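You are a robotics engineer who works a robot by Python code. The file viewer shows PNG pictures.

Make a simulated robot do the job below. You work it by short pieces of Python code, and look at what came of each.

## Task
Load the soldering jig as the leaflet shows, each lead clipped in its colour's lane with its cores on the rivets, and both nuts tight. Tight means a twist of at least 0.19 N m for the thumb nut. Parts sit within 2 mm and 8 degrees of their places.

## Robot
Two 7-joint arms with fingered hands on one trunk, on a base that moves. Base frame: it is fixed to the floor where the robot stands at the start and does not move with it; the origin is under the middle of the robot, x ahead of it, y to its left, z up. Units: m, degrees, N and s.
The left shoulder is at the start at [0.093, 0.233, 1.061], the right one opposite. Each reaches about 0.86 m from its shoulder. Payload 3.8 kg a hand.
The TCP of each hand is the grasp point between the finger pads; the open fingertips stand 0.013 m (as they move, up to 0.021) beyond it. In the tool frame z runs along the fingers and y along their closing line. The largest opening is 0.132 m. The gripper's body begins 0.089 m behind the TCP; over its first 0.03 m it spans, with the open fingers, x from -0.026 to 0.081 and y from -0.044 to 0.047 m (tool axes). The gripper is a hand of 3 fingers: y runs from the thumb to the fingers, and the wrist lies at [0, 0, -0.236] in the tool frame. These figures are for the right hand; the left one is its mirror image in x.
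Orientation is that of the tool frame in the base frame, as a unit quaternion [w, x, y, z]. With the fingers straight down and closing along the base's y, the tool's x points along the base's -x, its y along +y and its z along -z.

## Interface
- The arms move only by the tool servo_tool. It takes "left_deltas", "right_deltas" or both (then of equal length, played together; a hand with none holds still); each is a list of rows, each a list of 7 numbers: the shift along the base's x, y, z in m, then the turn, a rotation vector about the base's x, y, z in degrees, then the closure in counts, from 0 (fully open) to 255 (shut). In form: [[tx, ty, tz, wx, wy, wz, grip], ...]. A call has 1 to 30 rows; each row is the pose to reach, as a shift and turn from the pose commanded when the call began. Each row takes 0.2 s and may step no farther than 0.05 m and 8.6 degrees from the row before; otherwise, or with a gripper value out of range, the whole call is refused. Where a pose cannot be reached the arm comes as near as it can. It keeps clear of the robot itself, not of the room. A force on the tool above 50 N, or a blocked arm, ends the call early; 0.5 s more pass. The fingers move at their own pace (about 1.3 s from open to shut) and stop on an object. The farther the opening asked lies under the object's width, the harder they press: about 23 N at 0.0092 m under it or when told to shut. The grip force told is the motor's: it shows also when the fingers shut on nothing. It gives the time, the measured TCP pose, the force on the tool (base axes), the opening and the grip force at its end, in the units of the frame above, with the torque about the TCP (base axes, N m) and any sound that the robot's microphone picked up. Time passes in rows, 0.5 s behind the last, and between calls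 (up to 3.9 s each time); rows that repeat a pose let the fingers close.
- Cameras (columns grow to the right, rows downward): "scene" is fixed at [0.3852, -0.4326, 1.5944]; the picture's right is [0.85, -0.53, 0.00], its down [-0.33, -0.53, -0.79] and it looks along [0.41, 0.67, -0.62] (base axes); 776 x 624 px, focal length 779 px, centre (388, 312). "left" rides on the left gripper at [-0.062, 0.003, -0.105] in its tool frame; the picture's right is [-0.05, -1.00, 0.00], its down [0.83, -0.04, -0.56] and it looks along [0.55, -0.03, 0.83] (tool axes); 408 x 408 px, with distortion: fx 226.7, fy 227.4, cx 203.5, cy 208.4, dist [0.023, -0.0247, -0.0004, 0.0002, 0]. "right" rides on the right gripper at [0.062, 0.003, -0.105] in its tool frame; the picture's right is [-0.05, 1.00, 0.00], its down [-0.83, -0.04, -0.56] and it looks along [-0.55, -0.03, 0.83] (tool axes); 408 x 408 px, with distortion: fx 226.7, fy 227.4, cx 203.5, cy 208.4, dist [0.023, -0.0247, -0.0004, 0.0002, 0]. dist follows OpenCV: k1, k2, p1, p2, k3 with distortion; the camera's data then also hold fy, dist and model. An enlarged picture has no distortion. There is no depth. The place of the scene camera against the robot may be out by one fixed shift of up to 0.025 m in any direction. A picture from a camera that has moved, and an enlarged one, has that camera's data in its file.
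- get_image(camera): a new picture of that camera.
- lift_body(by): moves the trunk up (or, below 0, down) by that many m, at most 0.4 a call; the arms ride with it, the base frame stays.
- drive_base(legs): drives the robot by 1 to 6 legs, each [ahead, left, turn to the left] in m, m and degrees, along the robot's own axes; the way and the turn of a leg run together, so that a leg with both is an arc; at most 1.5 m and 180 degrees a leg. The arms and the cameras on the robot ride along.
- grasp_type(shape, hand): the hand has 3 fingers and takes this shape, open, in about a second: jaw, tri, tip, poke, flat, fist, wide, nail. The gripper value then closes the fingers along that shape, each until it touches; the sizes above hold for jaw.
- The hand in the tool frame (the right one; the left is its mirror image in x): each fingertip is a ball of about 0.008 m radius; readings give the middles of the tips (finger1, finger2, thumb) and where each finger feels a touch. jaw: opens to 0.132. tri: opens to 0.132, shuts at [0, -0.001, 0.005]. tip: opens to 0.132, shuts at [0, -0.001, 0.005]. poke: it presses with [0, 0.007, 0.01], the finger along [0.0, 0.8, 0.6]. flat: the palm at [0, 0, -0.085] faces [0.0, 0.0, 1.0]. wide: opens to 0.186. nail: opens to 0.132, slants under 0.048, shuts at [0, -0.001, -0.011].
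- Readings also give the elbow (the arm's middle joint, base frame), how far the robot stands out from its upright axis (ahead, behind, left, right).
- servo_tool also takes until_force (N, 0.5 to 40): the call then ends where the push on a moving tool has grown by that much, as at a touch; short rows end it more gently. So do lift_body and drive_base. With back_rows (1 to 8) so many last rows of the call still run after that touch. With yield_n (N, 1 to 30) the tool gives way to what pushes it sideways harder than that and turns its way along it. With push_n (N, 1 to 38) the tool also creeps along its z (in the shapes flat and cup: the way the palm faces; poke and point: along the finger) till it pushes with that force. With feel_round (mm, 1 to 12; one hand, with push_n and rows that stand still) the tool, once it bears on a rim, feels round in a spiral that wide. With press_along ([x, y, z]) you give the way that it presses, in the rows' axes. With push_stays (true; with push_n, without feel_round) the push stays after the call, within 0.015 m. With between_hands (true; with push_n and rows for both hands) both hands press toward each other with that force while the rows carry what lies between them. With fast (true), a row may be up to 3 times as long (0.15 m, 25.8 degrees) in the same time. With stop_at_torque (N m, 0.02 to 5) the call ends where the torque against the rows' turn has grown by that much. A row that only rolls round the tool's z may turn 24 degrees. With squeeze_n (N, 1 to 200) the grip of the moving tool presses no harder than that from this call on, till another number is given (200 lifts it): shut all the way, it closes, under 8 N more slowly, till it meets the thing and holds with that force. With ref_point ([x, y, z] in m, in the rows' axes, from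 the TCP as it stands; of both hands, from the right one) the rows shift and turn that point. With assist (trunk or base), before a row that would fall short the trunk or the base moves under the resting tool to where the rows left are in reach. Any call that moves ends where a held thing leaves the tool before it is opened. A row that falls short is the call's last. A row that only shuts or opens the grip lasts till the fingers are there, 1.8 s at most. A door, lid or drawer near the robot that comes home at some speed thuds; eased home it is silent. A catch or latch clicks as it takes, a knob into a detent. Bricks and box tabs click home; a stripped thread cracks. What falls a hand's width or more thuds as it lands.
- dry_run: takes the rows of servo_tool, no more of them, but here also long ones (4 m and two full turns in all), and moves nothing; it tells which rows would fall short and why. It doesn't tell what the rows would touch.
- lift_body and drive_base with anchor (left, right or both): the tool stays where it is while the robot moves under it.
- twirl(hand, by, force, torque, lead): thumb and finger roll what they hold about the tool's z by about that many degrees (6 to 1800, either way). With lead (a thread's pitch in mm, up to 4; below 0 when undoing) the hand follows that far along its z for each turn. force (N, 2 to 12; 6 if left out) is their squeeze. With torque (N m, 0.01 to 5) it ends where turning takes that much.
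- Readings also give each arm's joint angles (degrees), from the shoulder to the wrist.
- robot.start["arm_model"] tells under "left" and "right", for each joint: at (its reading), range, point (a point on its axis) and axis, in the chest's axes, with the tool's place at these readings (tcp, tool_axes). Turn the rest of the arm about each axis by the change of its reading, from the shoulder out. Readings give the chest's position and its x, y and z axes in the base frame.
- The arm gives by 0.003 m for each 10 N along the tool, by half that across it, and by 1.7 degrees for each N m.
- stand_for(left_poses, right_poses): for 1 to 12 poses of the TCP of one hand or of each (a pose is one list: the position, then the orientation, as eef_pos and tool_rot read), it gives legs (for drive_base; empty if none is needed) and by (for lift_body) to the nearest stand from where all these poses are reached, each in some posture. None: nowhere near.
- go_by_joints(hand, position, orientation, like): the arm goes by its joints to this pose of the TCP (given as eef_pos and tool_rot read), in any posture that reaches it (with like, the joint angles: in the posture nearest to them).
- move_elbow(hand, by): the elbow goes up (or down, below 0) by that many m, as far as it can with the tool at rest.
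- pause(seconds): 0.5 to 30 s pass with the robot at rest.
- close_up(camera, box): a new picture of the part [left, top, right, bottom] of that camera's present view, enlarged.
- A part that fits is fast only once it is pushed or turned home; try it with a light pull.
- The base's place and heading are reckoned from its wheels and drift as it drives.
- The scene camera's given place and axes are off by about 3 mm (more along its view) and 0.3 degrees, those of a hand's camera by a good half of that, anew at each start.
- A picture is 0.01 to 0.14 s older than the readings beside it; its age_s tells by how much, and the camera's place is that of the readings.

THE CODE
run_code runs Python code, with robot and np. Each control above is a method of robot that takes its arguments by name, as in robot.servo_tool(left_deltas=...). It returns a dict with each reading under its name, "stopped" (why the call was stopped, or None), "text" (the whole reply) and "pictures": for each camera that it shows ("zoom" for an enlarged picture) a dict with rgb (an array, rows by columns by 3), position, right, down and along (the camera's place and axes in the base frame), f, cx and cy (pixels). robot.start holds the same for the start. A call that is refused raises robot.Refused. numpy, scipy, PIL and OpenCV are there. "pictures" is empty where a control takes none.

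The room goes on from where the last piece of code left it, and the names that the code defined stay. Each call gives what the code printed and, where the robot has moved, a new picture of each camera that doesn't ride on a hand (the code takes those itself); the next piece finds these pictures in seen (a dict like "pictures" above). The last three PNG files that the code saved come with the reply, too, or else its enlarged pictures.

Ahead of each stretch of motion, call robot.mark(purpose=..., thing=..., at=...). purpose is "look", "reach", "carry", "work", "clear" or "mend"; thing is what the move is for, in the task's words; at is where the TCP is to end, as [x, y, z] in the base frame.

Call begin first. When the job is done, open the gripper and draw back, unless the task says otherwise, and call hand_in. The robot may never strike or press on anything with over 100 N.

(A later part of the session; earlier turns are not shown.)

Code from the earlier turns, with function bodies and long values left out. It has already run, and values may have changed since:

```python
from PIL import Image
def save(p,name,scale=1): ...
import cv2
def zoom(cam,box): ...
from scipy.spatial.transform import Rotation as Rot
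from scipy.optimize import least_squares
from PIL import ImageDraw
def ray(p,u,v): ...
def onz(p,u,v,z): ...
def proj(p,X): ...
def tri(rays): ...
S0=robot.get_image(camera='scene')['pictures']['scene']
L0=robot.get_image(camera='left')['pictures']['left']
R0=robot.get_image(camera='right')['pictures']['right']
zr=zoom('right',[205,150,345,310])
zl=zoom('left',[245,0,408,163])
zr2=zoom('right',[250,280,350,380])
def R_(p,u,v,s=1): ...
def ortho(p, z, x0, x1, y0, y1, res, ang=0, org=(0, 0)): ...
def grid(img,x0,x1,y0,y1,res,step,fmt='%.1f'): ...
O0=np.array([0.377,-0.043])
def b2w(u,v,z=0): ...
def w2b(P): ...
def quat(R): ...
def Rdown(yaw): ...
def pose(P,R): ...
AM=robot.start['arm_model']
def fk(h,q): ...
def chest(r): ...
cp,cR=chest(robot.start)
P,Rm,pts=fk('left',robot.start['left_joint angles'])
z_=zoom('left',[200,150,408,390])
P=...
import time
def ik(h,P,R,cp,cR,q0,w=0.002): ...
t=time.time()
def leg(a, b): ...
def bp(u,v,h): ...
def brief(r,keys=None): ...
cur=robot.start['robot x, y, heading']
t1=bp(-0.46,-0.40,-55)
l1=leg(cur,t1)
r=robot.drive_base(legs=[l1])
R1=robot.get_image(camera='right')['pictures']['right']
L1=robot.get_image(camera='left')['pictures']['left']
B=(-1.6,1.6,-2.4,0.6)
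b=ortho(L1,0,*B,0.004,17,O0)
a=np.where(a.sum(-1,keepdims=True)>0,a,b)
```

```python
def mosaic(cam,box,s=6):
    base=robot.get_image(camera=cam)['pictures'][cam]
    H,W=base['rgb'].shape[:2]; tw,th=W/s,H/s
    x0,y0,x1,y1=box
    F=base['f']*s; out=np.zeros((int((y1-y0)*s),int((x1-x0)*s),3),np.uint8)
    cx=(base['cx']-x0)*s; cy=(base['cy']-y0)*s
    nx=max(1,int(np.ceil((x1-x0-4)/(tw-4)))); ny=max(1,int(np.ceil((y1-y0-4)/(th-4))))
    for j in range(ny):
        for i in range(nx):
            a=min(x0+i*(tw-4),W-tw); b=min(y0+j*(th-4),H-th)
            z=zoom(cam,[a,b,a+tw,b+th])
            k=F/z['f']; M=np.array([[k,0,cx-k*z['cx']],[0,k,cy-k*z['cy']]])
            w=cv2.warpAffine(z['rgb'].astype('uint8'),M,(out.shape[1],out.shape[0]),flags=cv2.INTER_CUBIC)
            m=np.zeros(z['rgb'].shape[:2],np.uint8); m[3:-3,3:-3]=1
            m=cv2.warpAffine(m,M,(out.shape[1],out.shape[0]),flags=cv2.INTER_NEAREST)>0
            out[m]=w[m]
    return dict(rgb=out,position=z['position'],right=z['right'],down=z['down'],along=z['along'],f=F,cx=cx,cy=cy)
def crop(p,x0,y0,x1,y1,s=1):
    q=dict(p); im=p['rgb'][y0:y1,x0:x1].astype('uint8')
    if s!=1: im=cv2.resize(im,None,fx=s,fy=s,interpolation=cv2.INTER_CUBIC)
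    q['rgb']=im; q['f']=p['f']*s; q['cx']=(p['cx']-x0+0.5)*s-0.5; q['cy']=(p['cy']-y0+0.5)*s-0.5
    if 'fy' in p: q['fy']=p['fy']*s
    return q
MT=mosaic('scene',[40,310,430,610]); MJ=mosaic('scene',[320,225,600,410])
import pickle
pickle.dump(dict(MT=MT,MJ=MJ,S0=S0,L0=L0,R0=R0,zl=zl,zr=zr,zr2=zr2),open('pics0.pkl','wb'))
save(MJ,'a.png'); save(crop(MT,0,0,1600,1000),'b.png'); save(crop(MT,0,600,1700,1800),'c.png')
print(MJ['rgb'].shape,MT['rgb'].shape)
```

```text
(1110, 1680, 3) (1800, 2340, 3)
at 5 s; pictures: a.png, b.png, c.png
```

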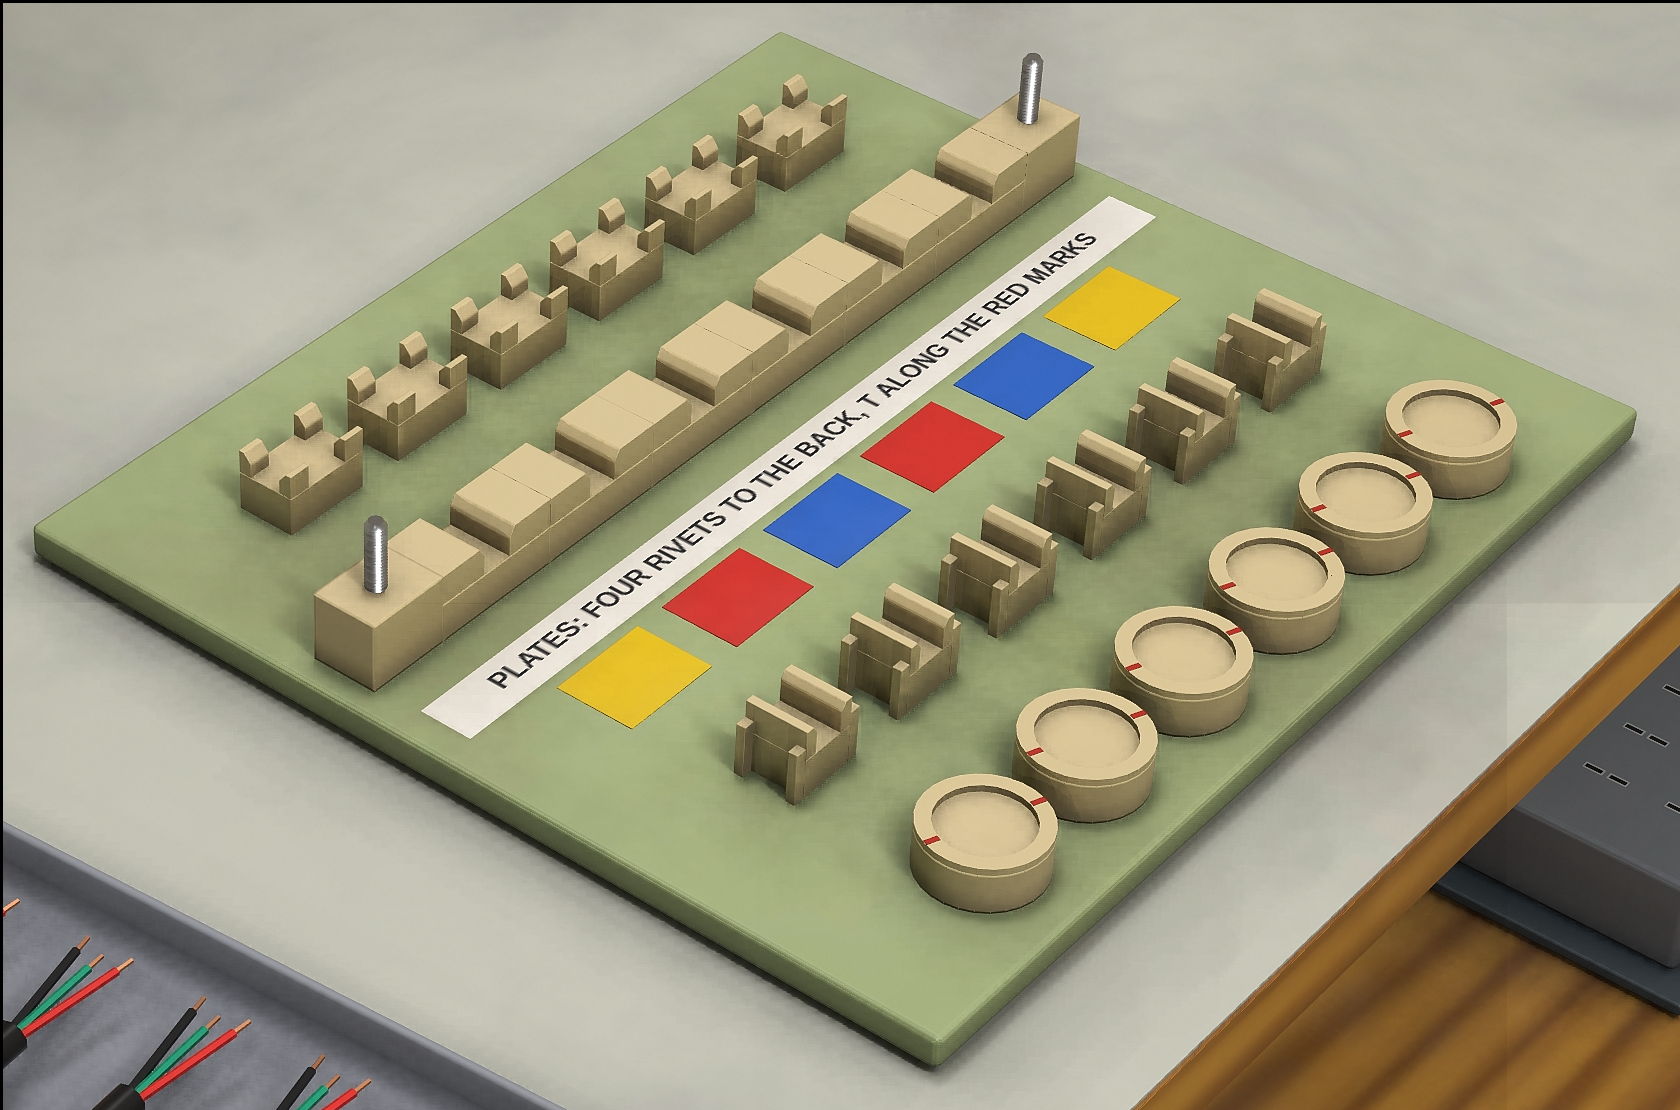

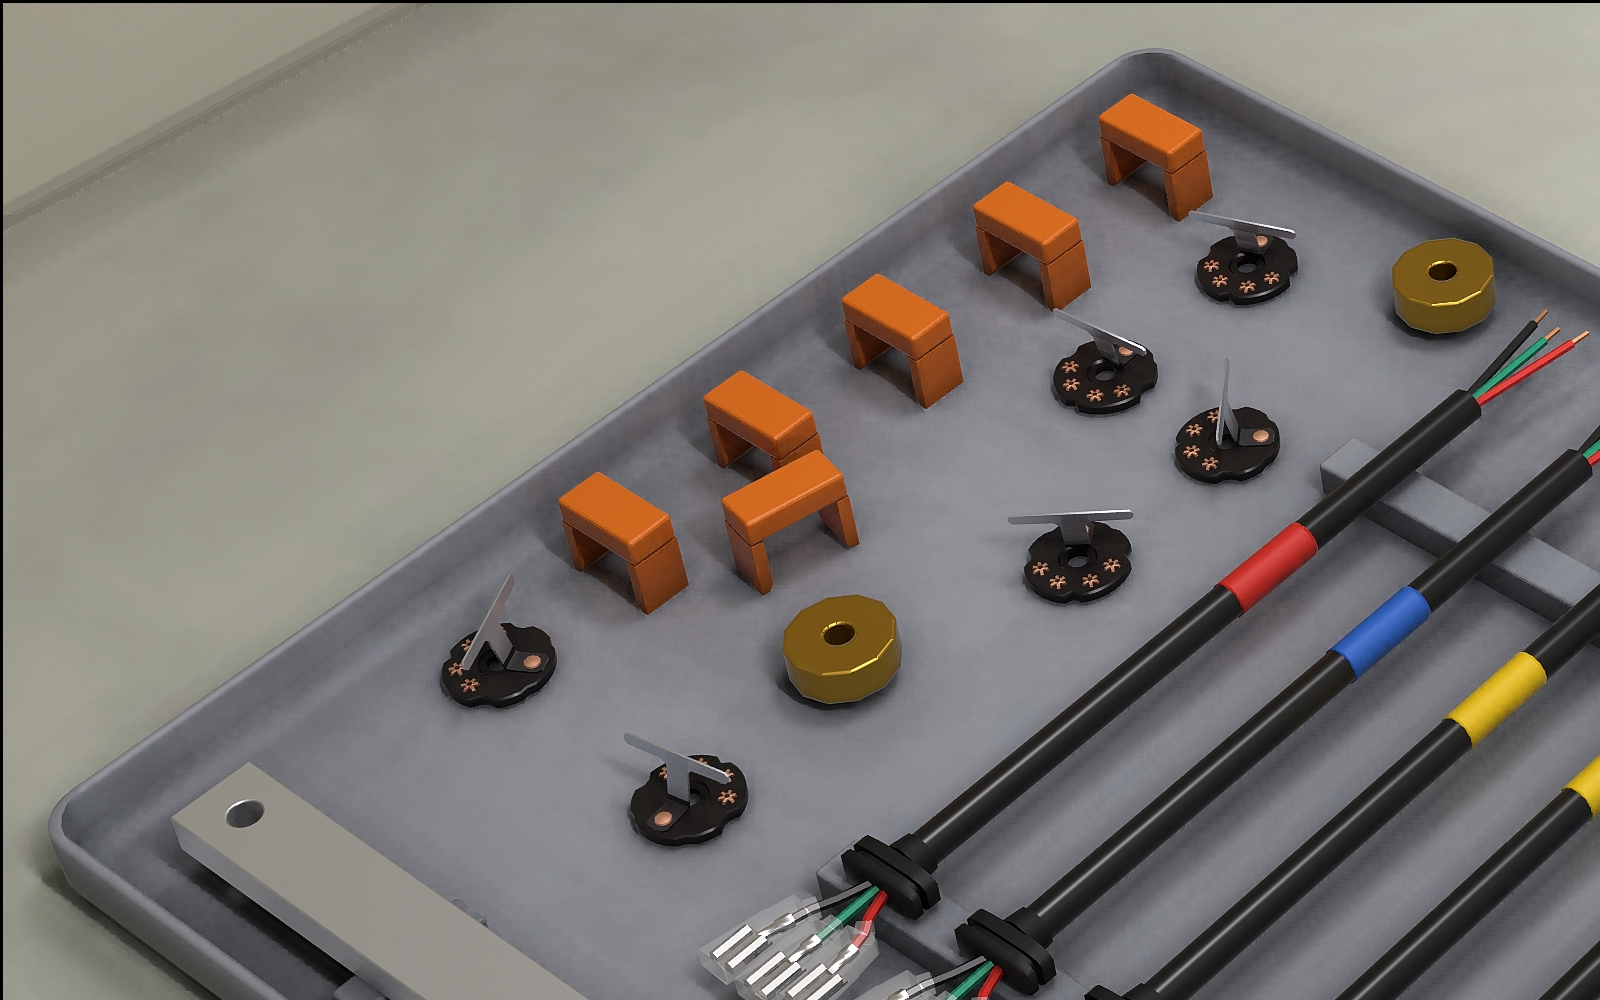

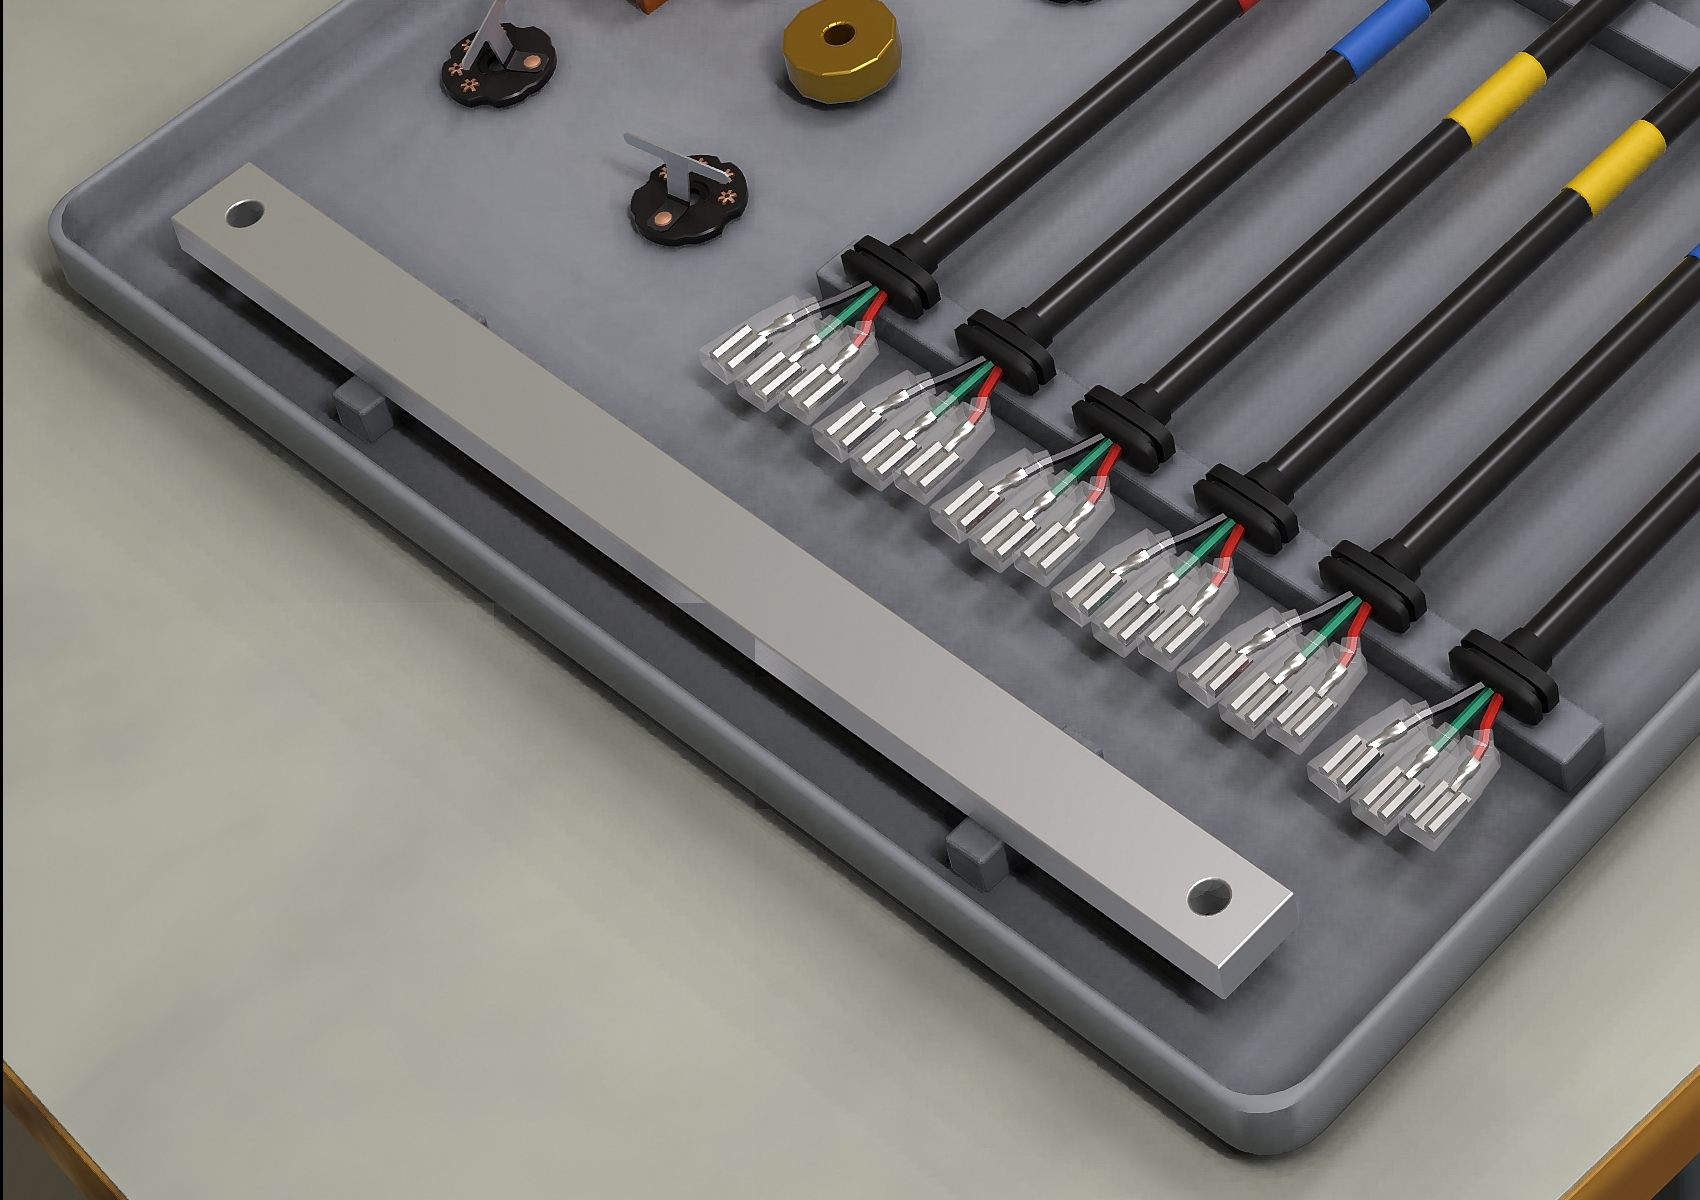

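```python
pl_px=[(499,663),(690,797),(1078,559),(1227,442),(1104,374),(1247,267)]
cl_px=[(614,510),(783,483),(757,406),(895,307),(1025,215),(1150,125)]
nut_px=[(839,634),(1443,271)]
for p in pl_px: print('plate',w2b(onz(MT,*p,0.822)))
for p in cl_px: print('clip',w2b(onz(MT,*p,0.842)))
for p in nut_px: print('nut',w2b(onz(MT,*p,0.83)))
print('bar',w2b(onz(MT,244,813,0.838)),w2b(onz(MT,1209,1497,0.838)))
print('lead6',w2b(onz(MT,890,875,0.835)),w2b(onz(MT,1470,400,0.835)),'lead1',w2b(onz(MT,1505,1275,0.835)))
print('nest',w2b(onz(MJ,985,820,0.842)),w2b(onz(MJ,1451,419,0.842)))
print('stud',w2b(onz(MJ,376,588,0.85)),w2b(onz(MJ,1027,120,0.85)))
print('board',[w2b(onz(MJ,*p,0.8267)) for p in [(34,527),(781,31),(1637,410),(938,1043)]])
```

```text
plate [0.2159 0.3844]
plate [0.2201 0.3179]
plate [0.3235 0.3115]
plate [0.3722 0.3155]
plate [0.3683 0.3564]
plate [0.4171 0.3602]
clip [0.2527 0.3862]
clip [0.2835 0.3643]
clip [0.2953 0.3902]
clip [0.3383 0.3939]
clip [0.3804 0.3972]
clip [0.4233 0.401 ]
nut [0.2683 0.3263]
nut [0.4425 0.315 ]
bar [0.1477 0.3719] [0.1728 0.0858]
lead6 [0.2293 0.2558] [0.4116 0.2715] lead1 [0.2448 0.0824]
nest [0.6175 0.0722] [0.8306 0.072 ]
stud [0.5803 0.2346] [0.8648 0.2349]
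board [array([0.5614, 0.339 ]), array([0.8863, 0.3394]), array([0.8866, 0.0449]), array([0.5617, 0.0442])]
at 5 s; pictures: none, as the robot has not moved
```

```python
last=r
def q2R(q): return Rot.from_quat([q[1],q[2],q[3],q[0]]).as_matrix()
def Rz(a): return Rot.from_euler('z',a,degrees=True).as_matrix()
def hyp(stand,u,v,z,yawb):
    # bench point -> equivalent pose for the present base
    x,y,h=last['robot x, y, heading']
    d=Rz(-stand[2])@np.array([u-stand[0],v-stand[1],0]); P=np.array([x,y,z])+Rz(h)@d
    return P,Rdown(yawb-stand[2]+h)
def drow(hand,P,R,g=0):
    P0=np.array(last[hand+'_eef_pos']); R0_=q2R(last[hand+'_tool_rot'])
    return list(P-P0)+list(Rot.from_matrix(R@R0_.T).as_rotvec(degrees=True))+[g]
tests=[(0.216,0.384,0.83),(0.423,0.40,0.84),(0.16,0.23,0.835),(0.33,0.09,0.835),(0.6175,0.072,0.855),(0.6175,0.072,0.92),(0.83,0.072,0.855),(0.865,0.235,0.86),(0.58,0.235,0.86)]
for stand in [(0.68,-0.22,90),(0.66,-0.24,90),(0.70,-0.25,100)]:
    print(stand)
    Pr,Rr=hyp(stand,1.1,0.0,1.0,90)
    for t in tests:
        out=[]
        for yb in [90,0,180]:
            P,R=hyp(stand,*t,yb)
            Pm,Rm=hyp(stand,t[0],t[1],0.95,yb)
            rr=robot.dry_run(left_deltas=[drow('left',np.array(last['left_eef_pos']),q2R(last['left_tool_rot'])),drow('left',Pm,Rm),drow('left',P,R)],right_deltas=[drow('right',Pr,Rr)]*3)
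            tx=rr['text'].split('\n')[0]
            out.append('ok' if tx.startswith('every') else tx[:150])
        print(t,out)
```

```text
); short by 0.41 m and 58.0 degrees; the last pose is in reach']
(0.865, 0.235, 0.86) ['left hand would fall short: row 2, 3 (row 2: joint 1, 2 at its end (1 is at the shoulder); short by 0.395 m and 0.0 degrees; the last pose is in reach', 'left hand would fall short: row 2, 3 (row 2: joint 1, 2 at its end (1 is at the shoulder); short by 0.393 m and 54.0 degrees; the last pose is in reac', 'left hand would fall short: row 2, 3 (row 2: joint 1, 2 at its end (1 is at the shoulder); short by 0.395 m and 53.0 degrees; another posture of the a']
(0.58, 0.235, 0.86) ['left hand would fall short: row 2, 3 (row 2: joint 1, 2 at its end (1 is at the shoulder); short by 0.094 m and 0.0 degrees; another posture of the ar', 'left hand would fall short: row 2, 3 (row 2: joint 1, 2 at its end (1 is at the shoulder); short by 0.093 m and 21.0 degrees; another posture of the a', 'left hand would fall short: row 2, 3 (row 2: joint 1, 2 at its end (1 is at the shoulder); short by 0.094 m and 21.0 degrees; another posture of the a']
(0.66, -0.24, 90)
(0.216, 0.384, 0.83) ['ok', 'ok', 'ok']
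(0.423, 0.4, 0.84) ['ok', 'ok', 'ok']
(0.16, 0.23, 0.835) ['ok', 'ok', 'ok']
(0.33, 0.09, 0.835) ['ok', 'ok', 'ok']
(0.6175, 0.072, 0.855) ['left hand would fall short: row 2, 3 (row 2: joint 1, 2 at its end (1 is at the shoulder); short by 0.214 m and 0.0 degrees; the last pose is in reach', 'left hand would fall short: row 2, 3 (row 2: joint 1, 2 at its end (1 is at the shoulder); short by 0.213 m and 43.0 degrees; the last pose is in reac', 'left hand would fall short: row 2, 3 (row 2: joint 2, 6 at its end (1 is at the shoulder); short by 0.223 m and 45.0 degrees; the last pose is in reac']
(0.6175, 0.072, 0.92) ['left hand would fall short: row 2, 3 (row 2: joint 1, 2 at its end (1 is at the shoulder); short by 0.214 m and 0.0 degrees; the last pose is in reach', 'left hand would fall short: row 2, 3 (row 2: joint 1, 2 at its end (1 is at the shoulder); short by 0.213 m and 43.0 degrees; the last pose is in reac', 'left hand would fall short: row 2, 3 (row 2: joint 2, 6 at its end (1 is at the shoulder); short by 0.223 m and 45.0 degrees; the last pose is in reac']
(0.83, 0.072, 0.855) ['left hand would fall short: row 2, 3 (row 2: joint 2, 6 at its end (1 is at the shoulder); short by 0.426 m and 0.0 degrees; the last pose is in reach', 'left hand would fall short: row 2, 3 (row 2: joint 1, 2 at its end (1 is at the shoulder); short by 0.416 m and 57.0 degrees; the last pose is in reac', 'left hand would fall short: row 2, 3 (row 2: joint 2, 6 at its end (1 is at the shoulder); short by 0.427 m and 59.0 degrees; the last pose is in reac']
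(0.865, 0.235, 0.86) ['left hand would fall short: row 2, 3 (row 2: joint 1, 2 at its end (1 is at the shoulder); short by 0.408 m and 0.0 degrees; another posture of the ar', 'left hand would fall short: row 2, 3 (row 2: joint 1, 2 at its end (1 is at the shoulder); short by 0.408 m and 54.0 degrees; another posture of the a', 'left hand would fall short: row 2, 3 (row 2: joint 1, 2 at its end (1 is at the shoulder); short by 0.409 m and 54.0 degrees; another posture of the a']
(0.58, 0.235, 0.86) ['left hand would fall short: row 2, 3 (row 2: joint 1, 2 at its end (1 is at the shoulder); short by 0.099 m and 0.0 degrees; another posture of the ar', 'left hand would fall short: row 2, 3 (row 2: joint 1, 2 at its end (1 is at the shoulder); short by 0.097 m and 21.0 degrees; another posture of the a', 'left hand would fall short: row 2, 3 (row 2: joint 1, 2 at its end (1 is at the shoulder); short by 0.099 m and 21.0 degrees; another posture of the a']
(0.7, -0.25, 100)
(0.216, 0.384, 0.83) ['left hand would fall short: row 2, 3 (row 2: the arm is stretched; short by 0.021 m and 1.0 degrees; the last pose is in reach with the trunk moved by', 'left hand would fall short: row 2, 3 (row 2: the arm is stretched; short by 0.022 m and 6.0 degrees; the last pose is in reach with the trunk moved by', 'left hand would fall short: row 2, 3 (row 2: the arm is stretched; short by 0.022 m and 5.0 degrees; the last pose is in reach with the trunk moved by']
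(0.423, 0.4, 0.84) ['right hand would fall short: row 1, 2, 3 (row 1: joint 2, 6 at its end (1 is at the shoulder); short by 0.036 m and 1.0 degrees; another posture of th', 'right hand would fall short: row 1, 2, 3 (row 1: joint 2, 6 at its end (1 is at the shoulder); short by 0.036 m and 1.0 degrees; another posture of th', 'right hand would fall short: row 1, 2, 3 (row 1: joint 2, 6 at its end (1 is at the shoulder); short by 0.036 m and 1.0 degrees; another posture of th']
(0.16, 0.23, 0.835) ['right hand would fall short: row 1, 2, 3 (row 1: joint 2, 6 at its end (1 is at the shoulder); short by 0.036 m and 1.0 degrees; another posture of th', 'right hand would fall short: row 1, 2, 3 (row 1: joint 2, 6 at its end (1 is at the shoulder); short by 0.036 m and 1.0 degrees; another posture of th', 'right hand would fall short: row 1, 2, 3 (row 1: joint 2, 6 at its end (1 is at the shoulder); short by 0.036 m and 1.0 degrees; another posture of th']
(0.33, 0.09, 0.835) ['right hand would fall short: row 1, 2, 3 (row 1: joint 2, 6 at its end (1 is at the shoulder); short by 0.036 m and 1.0 degrees; another posture of th', 'right hand would fall short: row 1, 2, 3 (row 1: joint 2, 6 at its end (1 is at the shoulder); short by 0.036 m and 1.0 degrees; another posture of th', 'right hand would fall short: row 1, 2, 3 (row 1: joint 2, 6 at its end (1 is at the shoulder); short by 0.036 m and 1.0 degrees; another posture of th']
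(0.6175, 0.072, 0.855) ['left hand would fall short: row 2, 3 (row 2: joint 2, 6 at its end (1 is at the shoulder); short by 0.237 m and 5.0 degrees; the last pose is in reach', 'left hand would fall short: row 2, 3 (row 2: joint 1, 2 at its end (1 is at the shoulder); short by 0.225 m and 50.0 degrees; the last pose is in reac', 'left hand would fall short: row 2, 3 (row 2: joint 2, 6 at its end (1 is at the shoulder); short by 0.237 m and 42.0 degrees; the last pose is in reac']
(0.6175, 0.072, 0.92) ['left hand would fall short: row 2, 3 (row 2: joint 2, 6 at its end (1 is at the shoulder); short by 0.237 m and 5.0 degrees; the last pose is in reach', 'left hand would fall short: row 2, 3 (row 2: joint 1, 2 at its end (1 is at the shoulder); short by 0.225 m and 50.0 degrees; the last pose is in reac', 'left hand would fall short: row 2, 3 (row 2: joint 2, 6 at its end (1 is at the shoulder); short by 0.237 m and 42.0 degrees; the last pose is in reac']
(0.83, 0.072, 0.855) ['left hand would fall short: row 2, 3 (row 2: joint 1, 2 at its end (1 is at the shoulder); short by 0.435 m and 7.0 degrees; the last pose is in reach', 'left hand would fall short: row 2, 3 (row 2: joint 1, 2 at its end (1 is at the shoulder); short by 0.435 m and 65.0 degrees; the last pose is in reac', 'left hand would fall short: row 2, 3 (row 2: joint 2, 6 at its end (1 is at the shoulder); short by 0.443 m and 53.0 degrees; the last pose is in reac']
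(0.865, 0.235, 0.86) ['left hand would fall short: row 2, 3 (row 2: joint 1, 2 at its end (1 is at the shoulder); short by 0.457 m and 6.0 degrees; the last pose is in reach', 'left hand would fall short: row 2, 3 (row 2: joint 1, 2 at its end (1 is at the shoulder); short by 0.457 m and 63.0 degrees; the last pose is in reac', 'left hand would fall short: row 2, 3 (row 2: joint 1, 2 at its end (1 is at the shoulder); short by 0.457 m and 51.0 degrees; the last pose is in reac']
(0.58, 0.235, 0.86) ['left hand would fall short: row 2, 3 (row 2: joint 1, 2 at its end (1 is at the shoulder); short by 0.13 m and 3.0 degrees; another posture of the arm', 'left hand would fall short: row 2, 3 (row 2: joint 1, 2 at its end (1 is at the shoulder); short by 0.123 m and 27.0 degrees; another posture of the a', 'left hand would fall short: row 2, 3 (row 2: joint 1, 2 at its end (1 is at the shoulder); short by 0.131 m and 23.0 degrees; another posture of the a']
at 5 s; pictures: scene
```

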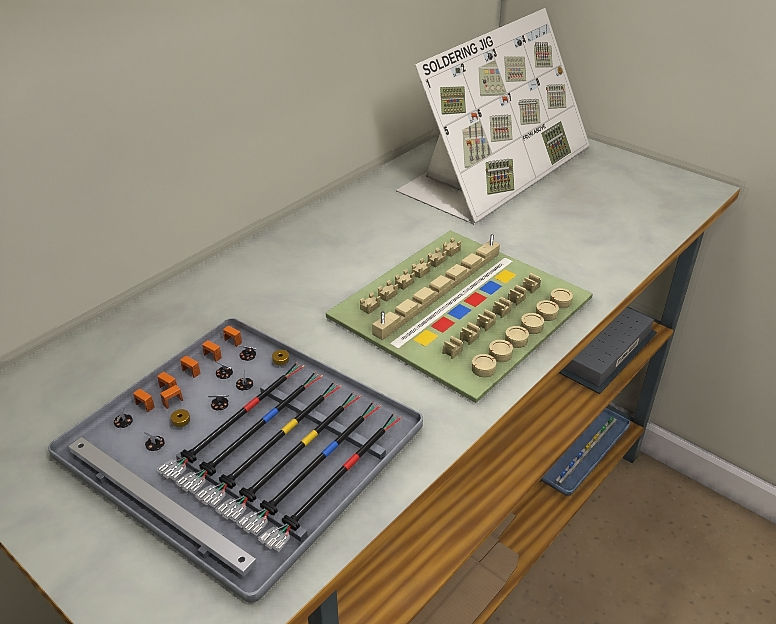

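```python
def fkfast(h):
    m=AM[h]; ax=np.array(m['axis']); ax/=np.linalg.norm(ax,axis=1)[:,None]; pt=np.array(m['point']); at=np.array(m['at'])
    Ks=[np.array([[0,-a[2],a[1]],[a[2],0,-a[0]],[-a[1],a[0],0]]) for a in ax]; K2=[K@K for K in Ks]
    tcp=np.array(m['tcp']); TA=np.array(m['tool_axes']).T; I=np.eye(3)
    def f(q):
        R=I; t=np.zeros(3); P=np.zeros((7,3)); A=np.zeros((7,3)); d=np.radians(q-at)
        for i in range(7):
            P[i]=R@pt[i]+t; A[i]=R@ax[i]
            Ri=I+np.sin(d[i])*Ks[i]+(1-np.cos(d[i]))*K2[i]
            t=R@(pt[i]-Ri@pt[i])+t; R=R@Ri
        p=R@tcp+t
        J=np.vstack([np.cross(A,p-P).T,A.T])
        return p,R@TA,P,J
    return f
FK={h:fkfast(h) for h in ['left','right']}
def ik2(h,Pc,Rc,q0,it=40):
    lo,hi=np.array(AM[h]['range']).T; q=np.clip(np.array(q0,float),lo,hi)
    for _ in range(it):
        p,R,P,J=FK[h](q); E=Rc@R.T
        e=np.r_[Pc-p,Rot.from_matrix(E).as_rotvec()]
        if np.abs(e).max()<2e-4: return q,True,P
        J=J.copy()
        for k in range(2):
            dq=J.T@np.linalg.solve(J@J.T+1e-4*np.eye(6),e)
            bl=((q<=lo)&(dq<0))|((q>=hi)&(dq>0))
            if not bl.any(): break
            J[:,bl]=0
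        dq*=min(1,0.4/max(np.abs(dq).max(),1e-9))
        q=np.clip(q+np.degrees(dq),lo,hi)
    return q,False,P
rng=np.random.default_rng(0)
def family(h,P,R,cp,cR,n=60):
    lo,hi=np.array(AM[h]['range']).T; out=[]
    for i in range(n):
        q,ok,pts=ik2(h,cR.T@(P-cp),cR.T@R,rng.uniform(lo,hi))
        if ok: out.append((np.minimum(q-lo,hi-q).min(),q,cp+cR@pts[3]))
    return out
cp0,cR0=chest(robot.start)
stand=(0.66,-0.24,90)
for dz in [0,0.1]:
  for t in [tests[0],tests[3],tests[4],tests[6],tests[7]]:
    d=Rz(-stand[2])@np.array([t[0]-stand[0],t[1]-stand[1],0]); P=d+[0,0,t[2]]
    F=family('left',P,Rdown(0),cp0+[0,0,dz],cR0)
    print(dz,t,len(F))
    for sgn in [1,-1]:
        G=sorted([f for f in F if f[1][2]*sgn>0],key=lambda f:-f[0])
        if G: print('    ',round(G[0][0]),np.round(G[0][1]),np.round(G[0][2],2))
```

```text
0 (0.216, 0.384, 0.83) 31
     21 [118.  19. 100.  58. -86. -94.  38.] [0.42 0.23 1.05]
     37 [ 121.   74. -106.   58.  -66.   78.  -84.] [0.33 0.45 1.12]
0 (0.33, 0.09, 0.835) 35
     9 [-56. 108.  83. 135. -82.  77. -37.] [0.13 0.54 1.14]
     3 [ 25. 144. -14. 139. 120. -43. 128.] [0.15 0.44 1.28]
0 (0.6175, 0.072, 0.855) 10
     9 [ 116.   48.  -69.  135.   97.  -92. -157.] [0.4  0.33 1.08]
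0 (0.83, 0.072, 0.855) 7
     30 [131.  13. -78.  96. -81.  85.  21.] [0.39 0.12 1.11]
0 (0.865, 0.235, 0.86) 16
     28 [137.   5. -90.  53. -69.  83. -16.] [0.37 0.07 1.12]
0.1 (0.216, 0.384, 0.83) 25
     31 [ 113.   19.  112.   55.   91.   81. -141.] [0.41 0.24 1.11]
     39 [ 98.  69. -79.  55. -82.  76. -83.] [0.33 0.45 1.13]
0.1 (0.33, 0.09, 0.835) 36
     11 [-53. 116.  57. 133.  83. -59. 149.] [0.17 0.53 1.23]
     6 [  23.   78.   -1.  138. -106.   95.  -37.] [0.13 0.55 1.05]
0.1 (0.6175, 0.072, 0.855) 17
     10 [  88.   39.  -63.  134. -107.  105.   18.] [0.38 0.33 1.02]
0.1 (0.83, 0.072, 0.855) 18
     32 [136.   9. -98.  95. -78.  64.  20.] [0.38 0.09 1.22]
0.1 (0.865, 0.235, 0.86) 15
     24 [126.   1. -92.  51. -77.  77. -15.] [0.37 0.07 1.16]
at 5 s; pictures: none, as the robot has not moved
```

```python
import re
x_,y_,h_=last['robot x, y, heading']
def probe(th,d):
    dirv=np.array([np.cos(np.radians(th)),0,np.sin(np.radians(th))])
    Pl=np.array([0.093,0.233,1.061])+dirv*d
    zt=dirv; yt=np.array([0,1.,0]); xt=np.cross(yt,zt)
    R=Rz(h_)@np.c_[xt,yt,zt]; P=np.array([x_,y_,0])+Rz(h_)@Pl
    return robot.dry_run(left_deltas=[drow('left',P,R)])['text'].split('\n')[0],Pl
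for th in [10,35,60,80]:
    a,b=0.8,1.05; tx0=''
    for i in range(6):
        m=(a+b)/2; tx,Pl=probe(th,m)
        if 'every' in tx or 'last pose is in reach' in tx or 'another posture' in tx: a=m; tx0=tx
        else: b=m
    print(th,round(a,3),tx0[60:230])
```

```text
10 0.863 
35 0.882 ed; short by 0.022 m and 4.0 degrees; the last pose is in reach with the trunk moved by 0.1 m; with assist the robot looks for a place from which the rows are in reach)
60 0.937  (1 is at the shoulder); short by 0.093 m and 16.0 degrees; the last pose is in reach with the trunk moved by 0.1 m; with assist the robot looks for a place from which th
80 0.968 end (1 is at the shoulder); short by 0.781 m and 133.0 degrees; the last pose is in reach with the trunk moved by 0.1 m; with assist the robot looks for a place from whic
at 5 s; pictures: scene
```

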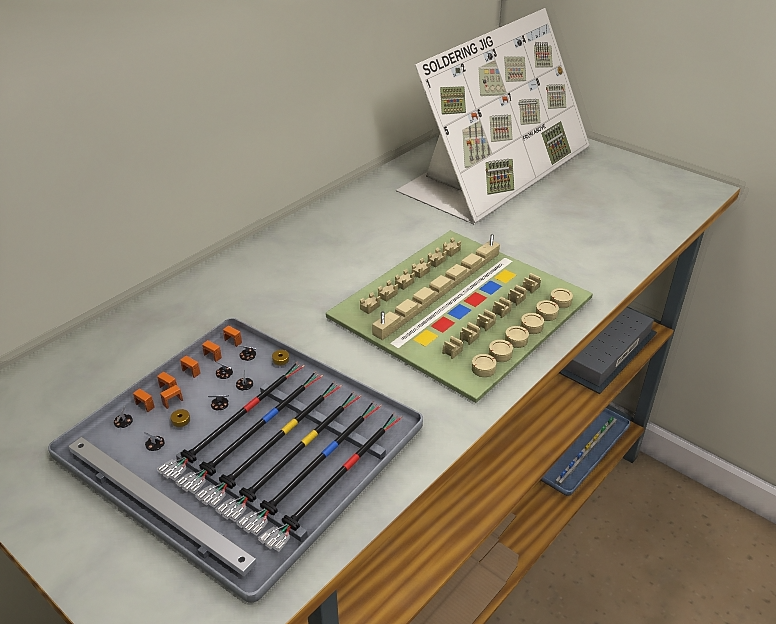

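```python
for z in [0.35,0.4,0.45,0.5]: print(z,onz(L0,300,182,z),onz(L0,359,186,z))
print('toes',onz(L0,271,146,0.02),onz(L0,312,147,0.02))
def bestq(h,P,R,cp,cR,q0,steps=25):
    lo,hi=np.array(AM[h]['range']).T
    Pc=cR.T@(P-cp); Rc=cR.T@R
    q,ok,pts=ik2(h,Pc,Rc,q0)
    if not ok: return -1,q,pts
    mg=lambda q: np.minimum(q-lo,hi-q)[:6].min()
    best=(mg(q),q,pts)
    for sg in [1,-1]:
        qq=q.copy(); prev=None
        for s in range(steps):
            J=FK[h](qq)[3]; n=np.linalg.svd(J)[2][-1]
            if prev is None: n=n*sg
            elif n@prev<0: n=-n
            prev=n
            qq,ok,pts=ik2(h,Pc,Rc,qq+6*n,8)
            if not ok or mg(qq)<best[0]-6: break
            if mg(qq)>best[0]: best=(mg(qq),qq.copy(),pts)
    return best
T2=[(0.216,0.384,0.835),(0.216,0.384,0.91),(0.423,0.40,0.9),(0.16,0.23,0.835),(0.33,0.09,0.835),(0.6175,0.072,0.855),(0.6175,0.072,0.90),(0.83,0.072,0.855),(0.865,0.235,0.90)]
def evalstand(stand,cp,cR,show=False):
    res=[]
    for t in T2:
        d=Rz(-stand[2])@np.array([t[0]-stand[0],t[1]-stand[1],0]); P=d+[0,0,t[2]]
        m,q,pts=bestq('left',P,Rdown(0),cp,cR,np.array([110,50,-70,100,-90,85,0.]))
        res.append(round(m))
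        if show: print(t,round(m),np.round(q),np.round(cp+cR@pts[3],2))
    return res
for stand in [(0.66,-0.24,90),(0.66,-0.27,90),(0.64,-0.28,90),(0.68,-0.26,90),(0.68,-0.22,105),(0.68,-0.20,115),(0.63,-0.33,75)]:
    sh=np.array(stand[:2])+(Rz(stand[2])@[0.093,0.233,0])[:2]
    print(stand,sh,evalstand(stand,cp0,cR0))
evalstand((0.66,-0.26,90),cp0,cR0,True)
```

```text
0.35 [0.0627 0.0621 0.35  ] [ 0.0569 -0.1779  0.35  ]
0.4 [0.0871 0.0871 0.4   ] [ 0.0817 -0.1381  0.4   ]
0.45 [0.1115 0.112  0.45  ] [ 0.1065 -0.0982  0.45  ]
0.5 [0.1359 0.137  0.5   ] [ 0.1312 -0.0584  0.5   ]
toes [0.0951 0.103  0.02  ] [ 0.1002 -0.1061  0.02  ]
(0.66, -0.24, 90) [ 0.427 -0.147] [37, 30, 34, 39, 5, 9, 11, 33, 29]
(0.66, -0.27, 90) [ 0.427 -0.177] [35, 28, 32, 39, 10, 14, 16, 34, 24]
(0.64, -0.28, 90) [ 0.407 -0.187] [35, 27, 32, 39, 10, 18, 20, 34, -1]
(0.68, -0.26, 90) [ 0.447 -0.167] [35, 28, 33, 38, 10, 10, 12, 34, 29]
(0.68, -0.22, 105) [ 0.4309 -0.1905] [29, 21, 33, 39, 12, 16, 17, 25, 9]
(0.68, -0.2, 115) [ 0.4295 -0.2142] [-1, -1, 22, 40, 15, 20, 22, 17, -1]
(0.63, -0.33, 75) [ 0.429  -0.1799] [35, 27, 31, 33, 10, 14, 16, 36, 30]
(0.216, 0.384, 0.835) 36 [ 123.   68. -111.   48.  -61.   79.  -89.] [0.35 0.42 1.12]
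(0.216, 0.384, 0.91) 29 [ 131.   68. -115.   44.  -59.   86.  -91.] [0.35 0.41 1.15]
(0.423, 0.4, 0.9) 33 [ 136.   53. -114.   57.  -57.   81.  -66.] [0.38 0.34 1.17]
(0.16, 0.23, 0.835) 39 [ 122.  102. -104.   91.  -75.   76.  -79.] [0.2  0.53 1.13]
(0.33, 0.09, 0.835) 9 [ 23. 135.  -7. 135. -65.  51. -47.] [0.16 0.47 1.25]
(0.6175, 0.072, 0.855) 13 [106.  44. -59. 131. -86. 102.  20.] [0.4  0.33 1.03]
(0.6175, 0.072, 0.9) 14 [117.  48. -61. 130. -77.  98.  19.] [0.4  0.33 1.09]
(0.83, 0.072, 0.855) 34 [136.  14. -84.  93. -76.  79.  16.] [0.39 0.12 1.14]
(0.865, 0.235, 0.9) 26 [140.   3. -90.  43. -65.  88. -22.] [0.36 0.06 1.14]
at 5 s; pictures: none, as the robot has not moved
```

```python
cur=last['robot x, y, heading']
wp=[cur,bp(-0.24,-0.93,-25),bp(0.34,-1.0,25),bp(0.66,-0.60,90)]
legs=[leg(a,b) for a,b in zip(wp[:-1],wp[1:])]; print(np.array(legs))
robot.mark(purpose='reach',thing='the bench front, by the jig and the tray',at=[0.65,-0.15,1.05])
last=robot.drive_base(legs=legs); brief(last); print(last['stopped'])
R2=robot.get_image(camera='right')['pictures']['right']; L2=robot.get_image(camera='left')['pictures']['left']
Image.fromarray(np.hstack([L2['rgb'],R2['rgb']]).astype('uint8')).resize((1224,612)).save('b.png')
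print(w2b(last['robot x, y, heading']))
```

```text
[[ 0.5097 -0.2624 30.1   ]
 [ 0.5988 -0.0723 50.    ]
 [ 0.5377 -0.058  65.    ]]
time_s: 14.2 | left_eef_pos: [0.6601, -0.1902, 1.052] | left_tool_rot: [0.0, 0.795, -0.607, 0.001] | left_force: [-0.7, 0.0, 0.1] | left_moment: [0.02, -0.02, 0.02] | left_grip_width: 0.1319 | left_grasp_force: 0.1 | left_joint angles: [134.2, 17.7, 75.9, 100.5, -110.7, -115.2, -7.0] | left_elbow: [0.9138, -0.1136, 1.1518] | right_eef_pos: [1.0892, -0.0985, 1.0693] | right_tool_rot: [0.001, 0.795, -0.607, 0.0] | right_force: [0.0, -0.1, -0.7] | right_moment: [0.06, 0.02, 0.0] | right_grip_width: 0.1317 | right_grasp_force: 0.2 | right_joint angles: [133.4, 35.6, -49.8, 98.5, 113.3, -115.2, 11.7] | right_elbow: [1.3374, -0.0026, 1.1705] | trunk travel left (down, up): [-0.35, 0.132] | robot x, y, heading: [1.2125, -0.4527, 104.9] | stands out: [0.483, 0.28, 0.545, 0.312] | chest position: [1.1967, -0.4055, 1.0485] | cut short: leg 3
None
[ 0.6792 -0.6361]
at 14 s; pictures: scene, b.png
```

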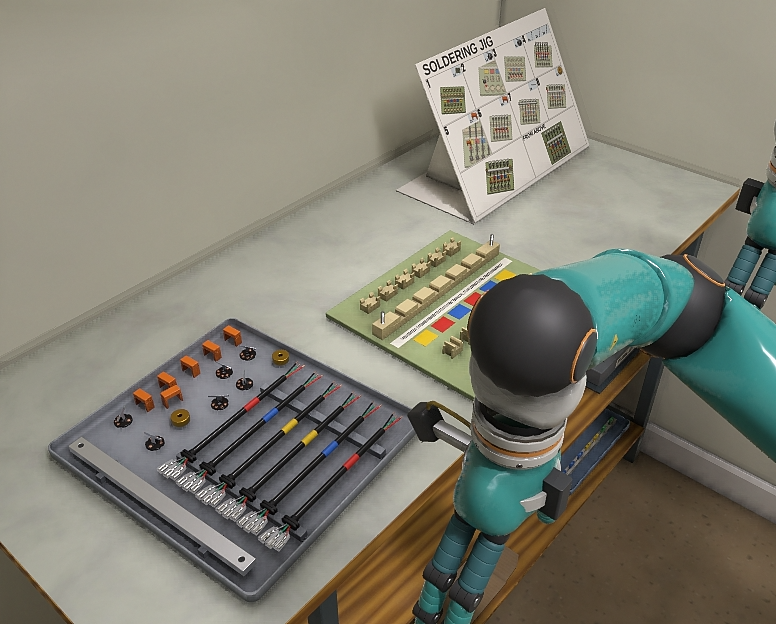

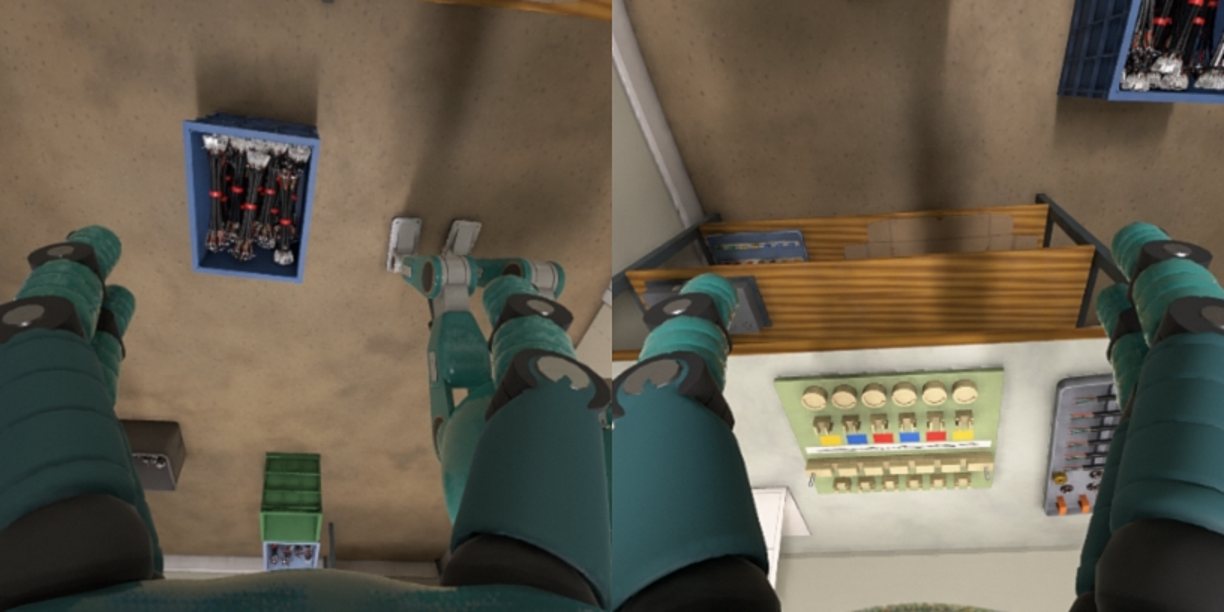

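```python
print([l for l in last['text'].split('\n') if 'cut' in l or 'sound' in l], [k for k in last.keys() if k not in robot.start])
zj=zoom('right',[100,205,280,385]); save(zj,'a.png',2)
for uv in [(1003-612,368),(775-612,377)]:
    print(w2b(onz(R2,uv[0]/1.5,uv[1]/1.5,0.8267)))
cp,cR=chest(last)
def hypP(stand,u,v,z,yawb):
    return hyp(stand,u,v,z,yawb)
stand=(0.67,-0.265,90)
for qs,nm in [([110,50,-70,100,100,-85,0.],'B'),([110,50,-70,100,-90,85,0.],'A')]:
    print(nm)
    for t in [(0.417,0.36,0.93),(0.216,0.384,0.84),(0.34,0.092,0.835),(0.6175,0.072,0.855),(0.83,0.072,0.855),(0.865,0.235,0.87)]:
        P,R=hyp(stand,*t,-90)
        m,q,pts=bestq('left',P,R,cp,cR,np.array(qs)); print(t,round(m),np.round(q))
```

```text
['cut short: leg 3'] ['cut short']
[0.5694 0.0134]
[0.8889 0.0034]
B
(0.417, 0.36, 0.93) 31 [ 139.   62. -109.   70.  118.  -84.  -59.]
(0.216, 0.384, 0.84) 35 [ 123.   67. -111.   46.  120.  -80.  -91.]
(0.34, 0.092, 0.835) 9 [ 37.  95.  -1. 135.  97. -92. -35.]
(0.6175, 0.072, 0.855) 12 [ 108.   47.  -61.  132.   94. -100.   19.]
(0.83, 0.072, 0.855) 34 [136.  15. -83.  94. 104. -80.  16.]
(0.865, 0.235, 0.87) 27 [136.   4. -89.  46. 111. -86. -21.]
A
(0.417, 0.36, 0.93) 30 [ 138.   62. -106.   70.  -63.   85.  121.]
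(0.216, 0.384, 0.84) 35 [ 123.   67. -112.   46.  -59.   79.   89.]
(0.34, 0.092, 0.835) 9 [ 37.  92.   1. 135. -84.  95. 145.]
(0.6175, 0.072, 0.855) -1 [ 170.   40. -131.  129.  -53.   39.  172.]
(0.83, 0.072, 0.855) 2 [ 168.    9. -117.   94.  -33.   49.  172.]
(0.865, 0.235, 0.87) 27 [136.   4. -89.  46. -69.  86. 159.]
at 14 s; pictures: a.png
```

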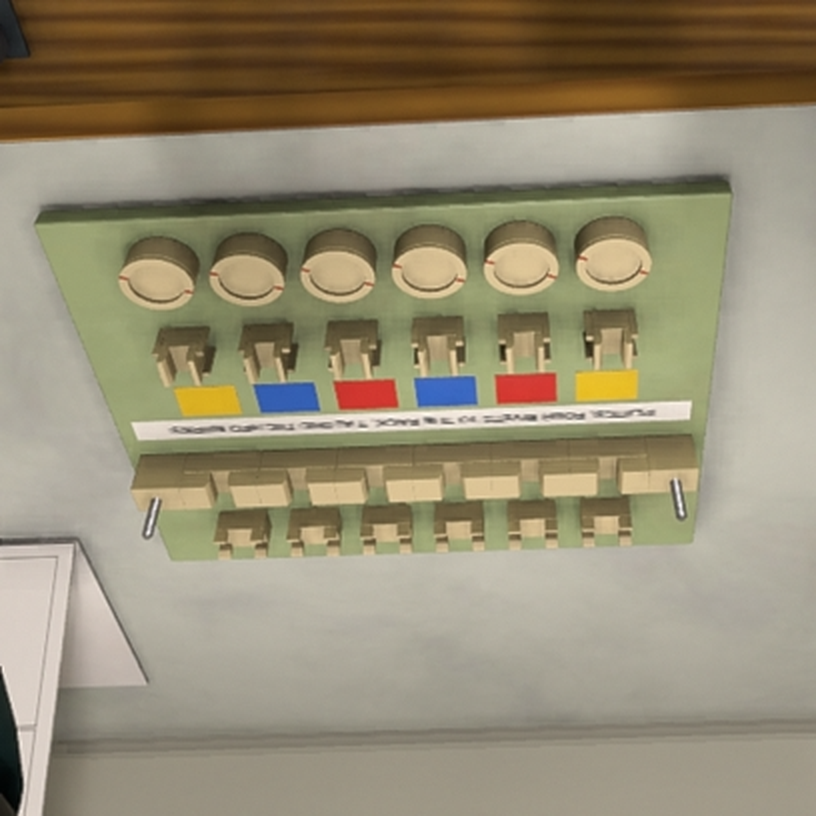

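```python
from scipy.ndimage import map_coordinates, gaussian_filter
def camR(p):
    M=np.c_[p['right'],p['down'],p['along']].astype(float); U,_,Vt=np.linalg.svd(M); return U@Vt
def withpose(p,C,R):
    q=dict(p); q['position']=np.array(C); q['right'],q['down'],q['along']=R[:,0],R[:,1],R[:,2]; return q
def perturb(p,x):
    return withpose(p,np.array(p['position'])+x[:3],Rot.from_rotvec(x[3:6]).as_matrix()@camR(p))
def seg(a,b,n=8,m=0.12):
    a=np.array(a,float);b=np.array(b,float); t=np.linspace(m,1-m,n)[:,None]; d=(b-a)/np.linalg.norm(b-a)
    return np.c_[a+(b-a)*t,np.tile(d,(n,1))]
def poly(P,n=8,m=0.12): return np.vstack([seg(P[i],P[(i+1)%len(P)],n,m) for i in range(len(P))])
def rect(cx,cy,w,h,z,n=8,m=0.12): return poly([(cx-w/2,cy-h/2,z),(cx+w/2,cy-h/2,z),(cx+w/2,cy+h/2,z),(cx-w/2,cy+h/2,z)],n,m)
def circ(cx,cy,z,r,n=32,a0=0,a1=360):
    a=np.radians(np.linspace(a0,a1,n,endpoint=False)); 
    return np.c_[cx+r*np.cos(a),cy+r*np.sin(a),np.full(n,z),-np.sin(a),np.cos(a),np.zeros(n)]
def findedges(p,E,rad,sig=0.8,thr=6):
    if '_g' not in p or p['_g'][0]!=sig or p['_g'][2] is not p['rgb']:
        p['_g']=(sig,[gaussian_filter(p['rgb'][...,c].astype(np.float32),sig) for c in range(3)],p['rgb'])
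    G=p['_g'][1]
    uv=proj(p,E[:,:3]); t=proj(p,E[:,:3]+1e-4*E[:,3:])-uv; t/=np.linalg.norm(t,axis=1)[:,None]+1e-12; n=np.c_[-t[:,1],t[:,0]]
    s=np.arange(-rad,rad+0.01,0.25); prof=np.zeros((len(E),len(s),3))
    for o in (-1.5,0,1.5):
        q=uv[:,None]+s[None,:,None]*n[:,None]+o*t[:,None]
        for c in range(3): prof[...,c]+=map_coordinates(G[c],[q[...,1],q[...,0]],order=1,mode='nearest')/3
    g=np.linalg.norm(prof[:,4:]-prof[:,:-4],axis=2); ss=s[2:-2]
    k=np.argmax(g*(1-0.3*(ss/rad)**2),1); off=np.zeros(len(E))
    for i in range(len(E)):
        w=np.clip(g[i]-0.6*g[i,k[i]],0,None)*(np.abs(ss-ss[k[i]])<2.1); off[i]=(w@ss)/(w.sum()+1e-9)
    H,W=p['rgb'].shape[:2]; zc=(E[:,:3]-p['position'])@p['along']
    ok=(g[np.arange(len(E)),k]>thr)&(np.abs(off)<rad-1)&(uv[:,0]>rad)&(uv[:,0]<W-rad)&(uv[:,1]>rad)&(uv[:,1]<H-rad)&(zc>0)
    return uv+off[:,None]*n,n,ok
def edgefit(fun,x0,rads=(10,5,3),prior=None,fs=0.5,thr=6,scale=None,verbose=True):
    # fun(x)-> list of (picture,edges)
    x=np.array(x0,float); x00=x.copy()
    for rad in rads:
        obs=[findedges(p,E,rad,thr=thr) for p,E in fun(x)]
        def res(y):
            r=[(((proj(p,E[:,:3])-o[0])*o[1]).sum(1))[o[2]] for (p,E),o in zip(fun(y),obs)]
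            if prior is not None: r.append((y-x00)/prior*0.3)
            return np.concatenate(r)
        s=least_squares(res,x,loss='cauchy',f_scale=max(fs,rad/6),x_scale=scale if scale is not None else 1e-3); x=s.x
    r=res(x); 
    if verbose: print('edges',len(r),'inliers',int((np.abs(r)<1).sum()),'med',round(float(np.median(np.abs(r))),2))
    return x
def overlay(p,Es,name=None,s=1,col=(255,0,255),r=1):
    im=Image.fromarray(p['rgb'].astype('uint8'))
    if s!=1: im=im.resize((int(im.width*s),int(im.height*s)),Image.BICUBIC)
    d=ImageDraw.Draw(im)
    for E in Es:
        E=np.atleast_2d(E)
        for u,v in (proj(p,E[:,:3])+0.5)*s-0.5: d.ellipse([u-r,v-r,u+r,v+r],fill=col)
    if name: im.save(name)
    return im
LX=(np.arange(6)-2.5)*0.042
# scene camera in the jig frame (origin: middle of the board's top)
c0=b2w(0.724,0.192,0.8267); Rj=Rz(17.0)
Cs=Rj.T@(MJ['position']-c0)*0.9855; MJj=withpose(MJ,Cs,Rj.T@camR(MJ))
for nm,uv in dict(y1=[(558,687),(638,626),(711,667),(631,729)],strip=[(421,711),(470,739),(1156,216),(1109,196)],board=[(34,527),(781,31),(1637,410),(938,1043)]).items():
    print(nm,np.array([onz(MJj,*q,0)[:2] for q in uv]).ravel()*1000)
```

```text
y1 [-120.0111    0.4532  -88.1629    0.4408  -88.7157  -23.5813 -120.5144  -23.4307]
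strip [-149.5199   20.2339 -149.5886    4.1481  152.0539    4.5793  151.6444   20.4278]
board [-160.2002  144.8053  159.9198  145.1718  160.2378 -145.0397 -159.9133 -145.6604]
at 14 s; pictures: none, as the robot has not moved
```

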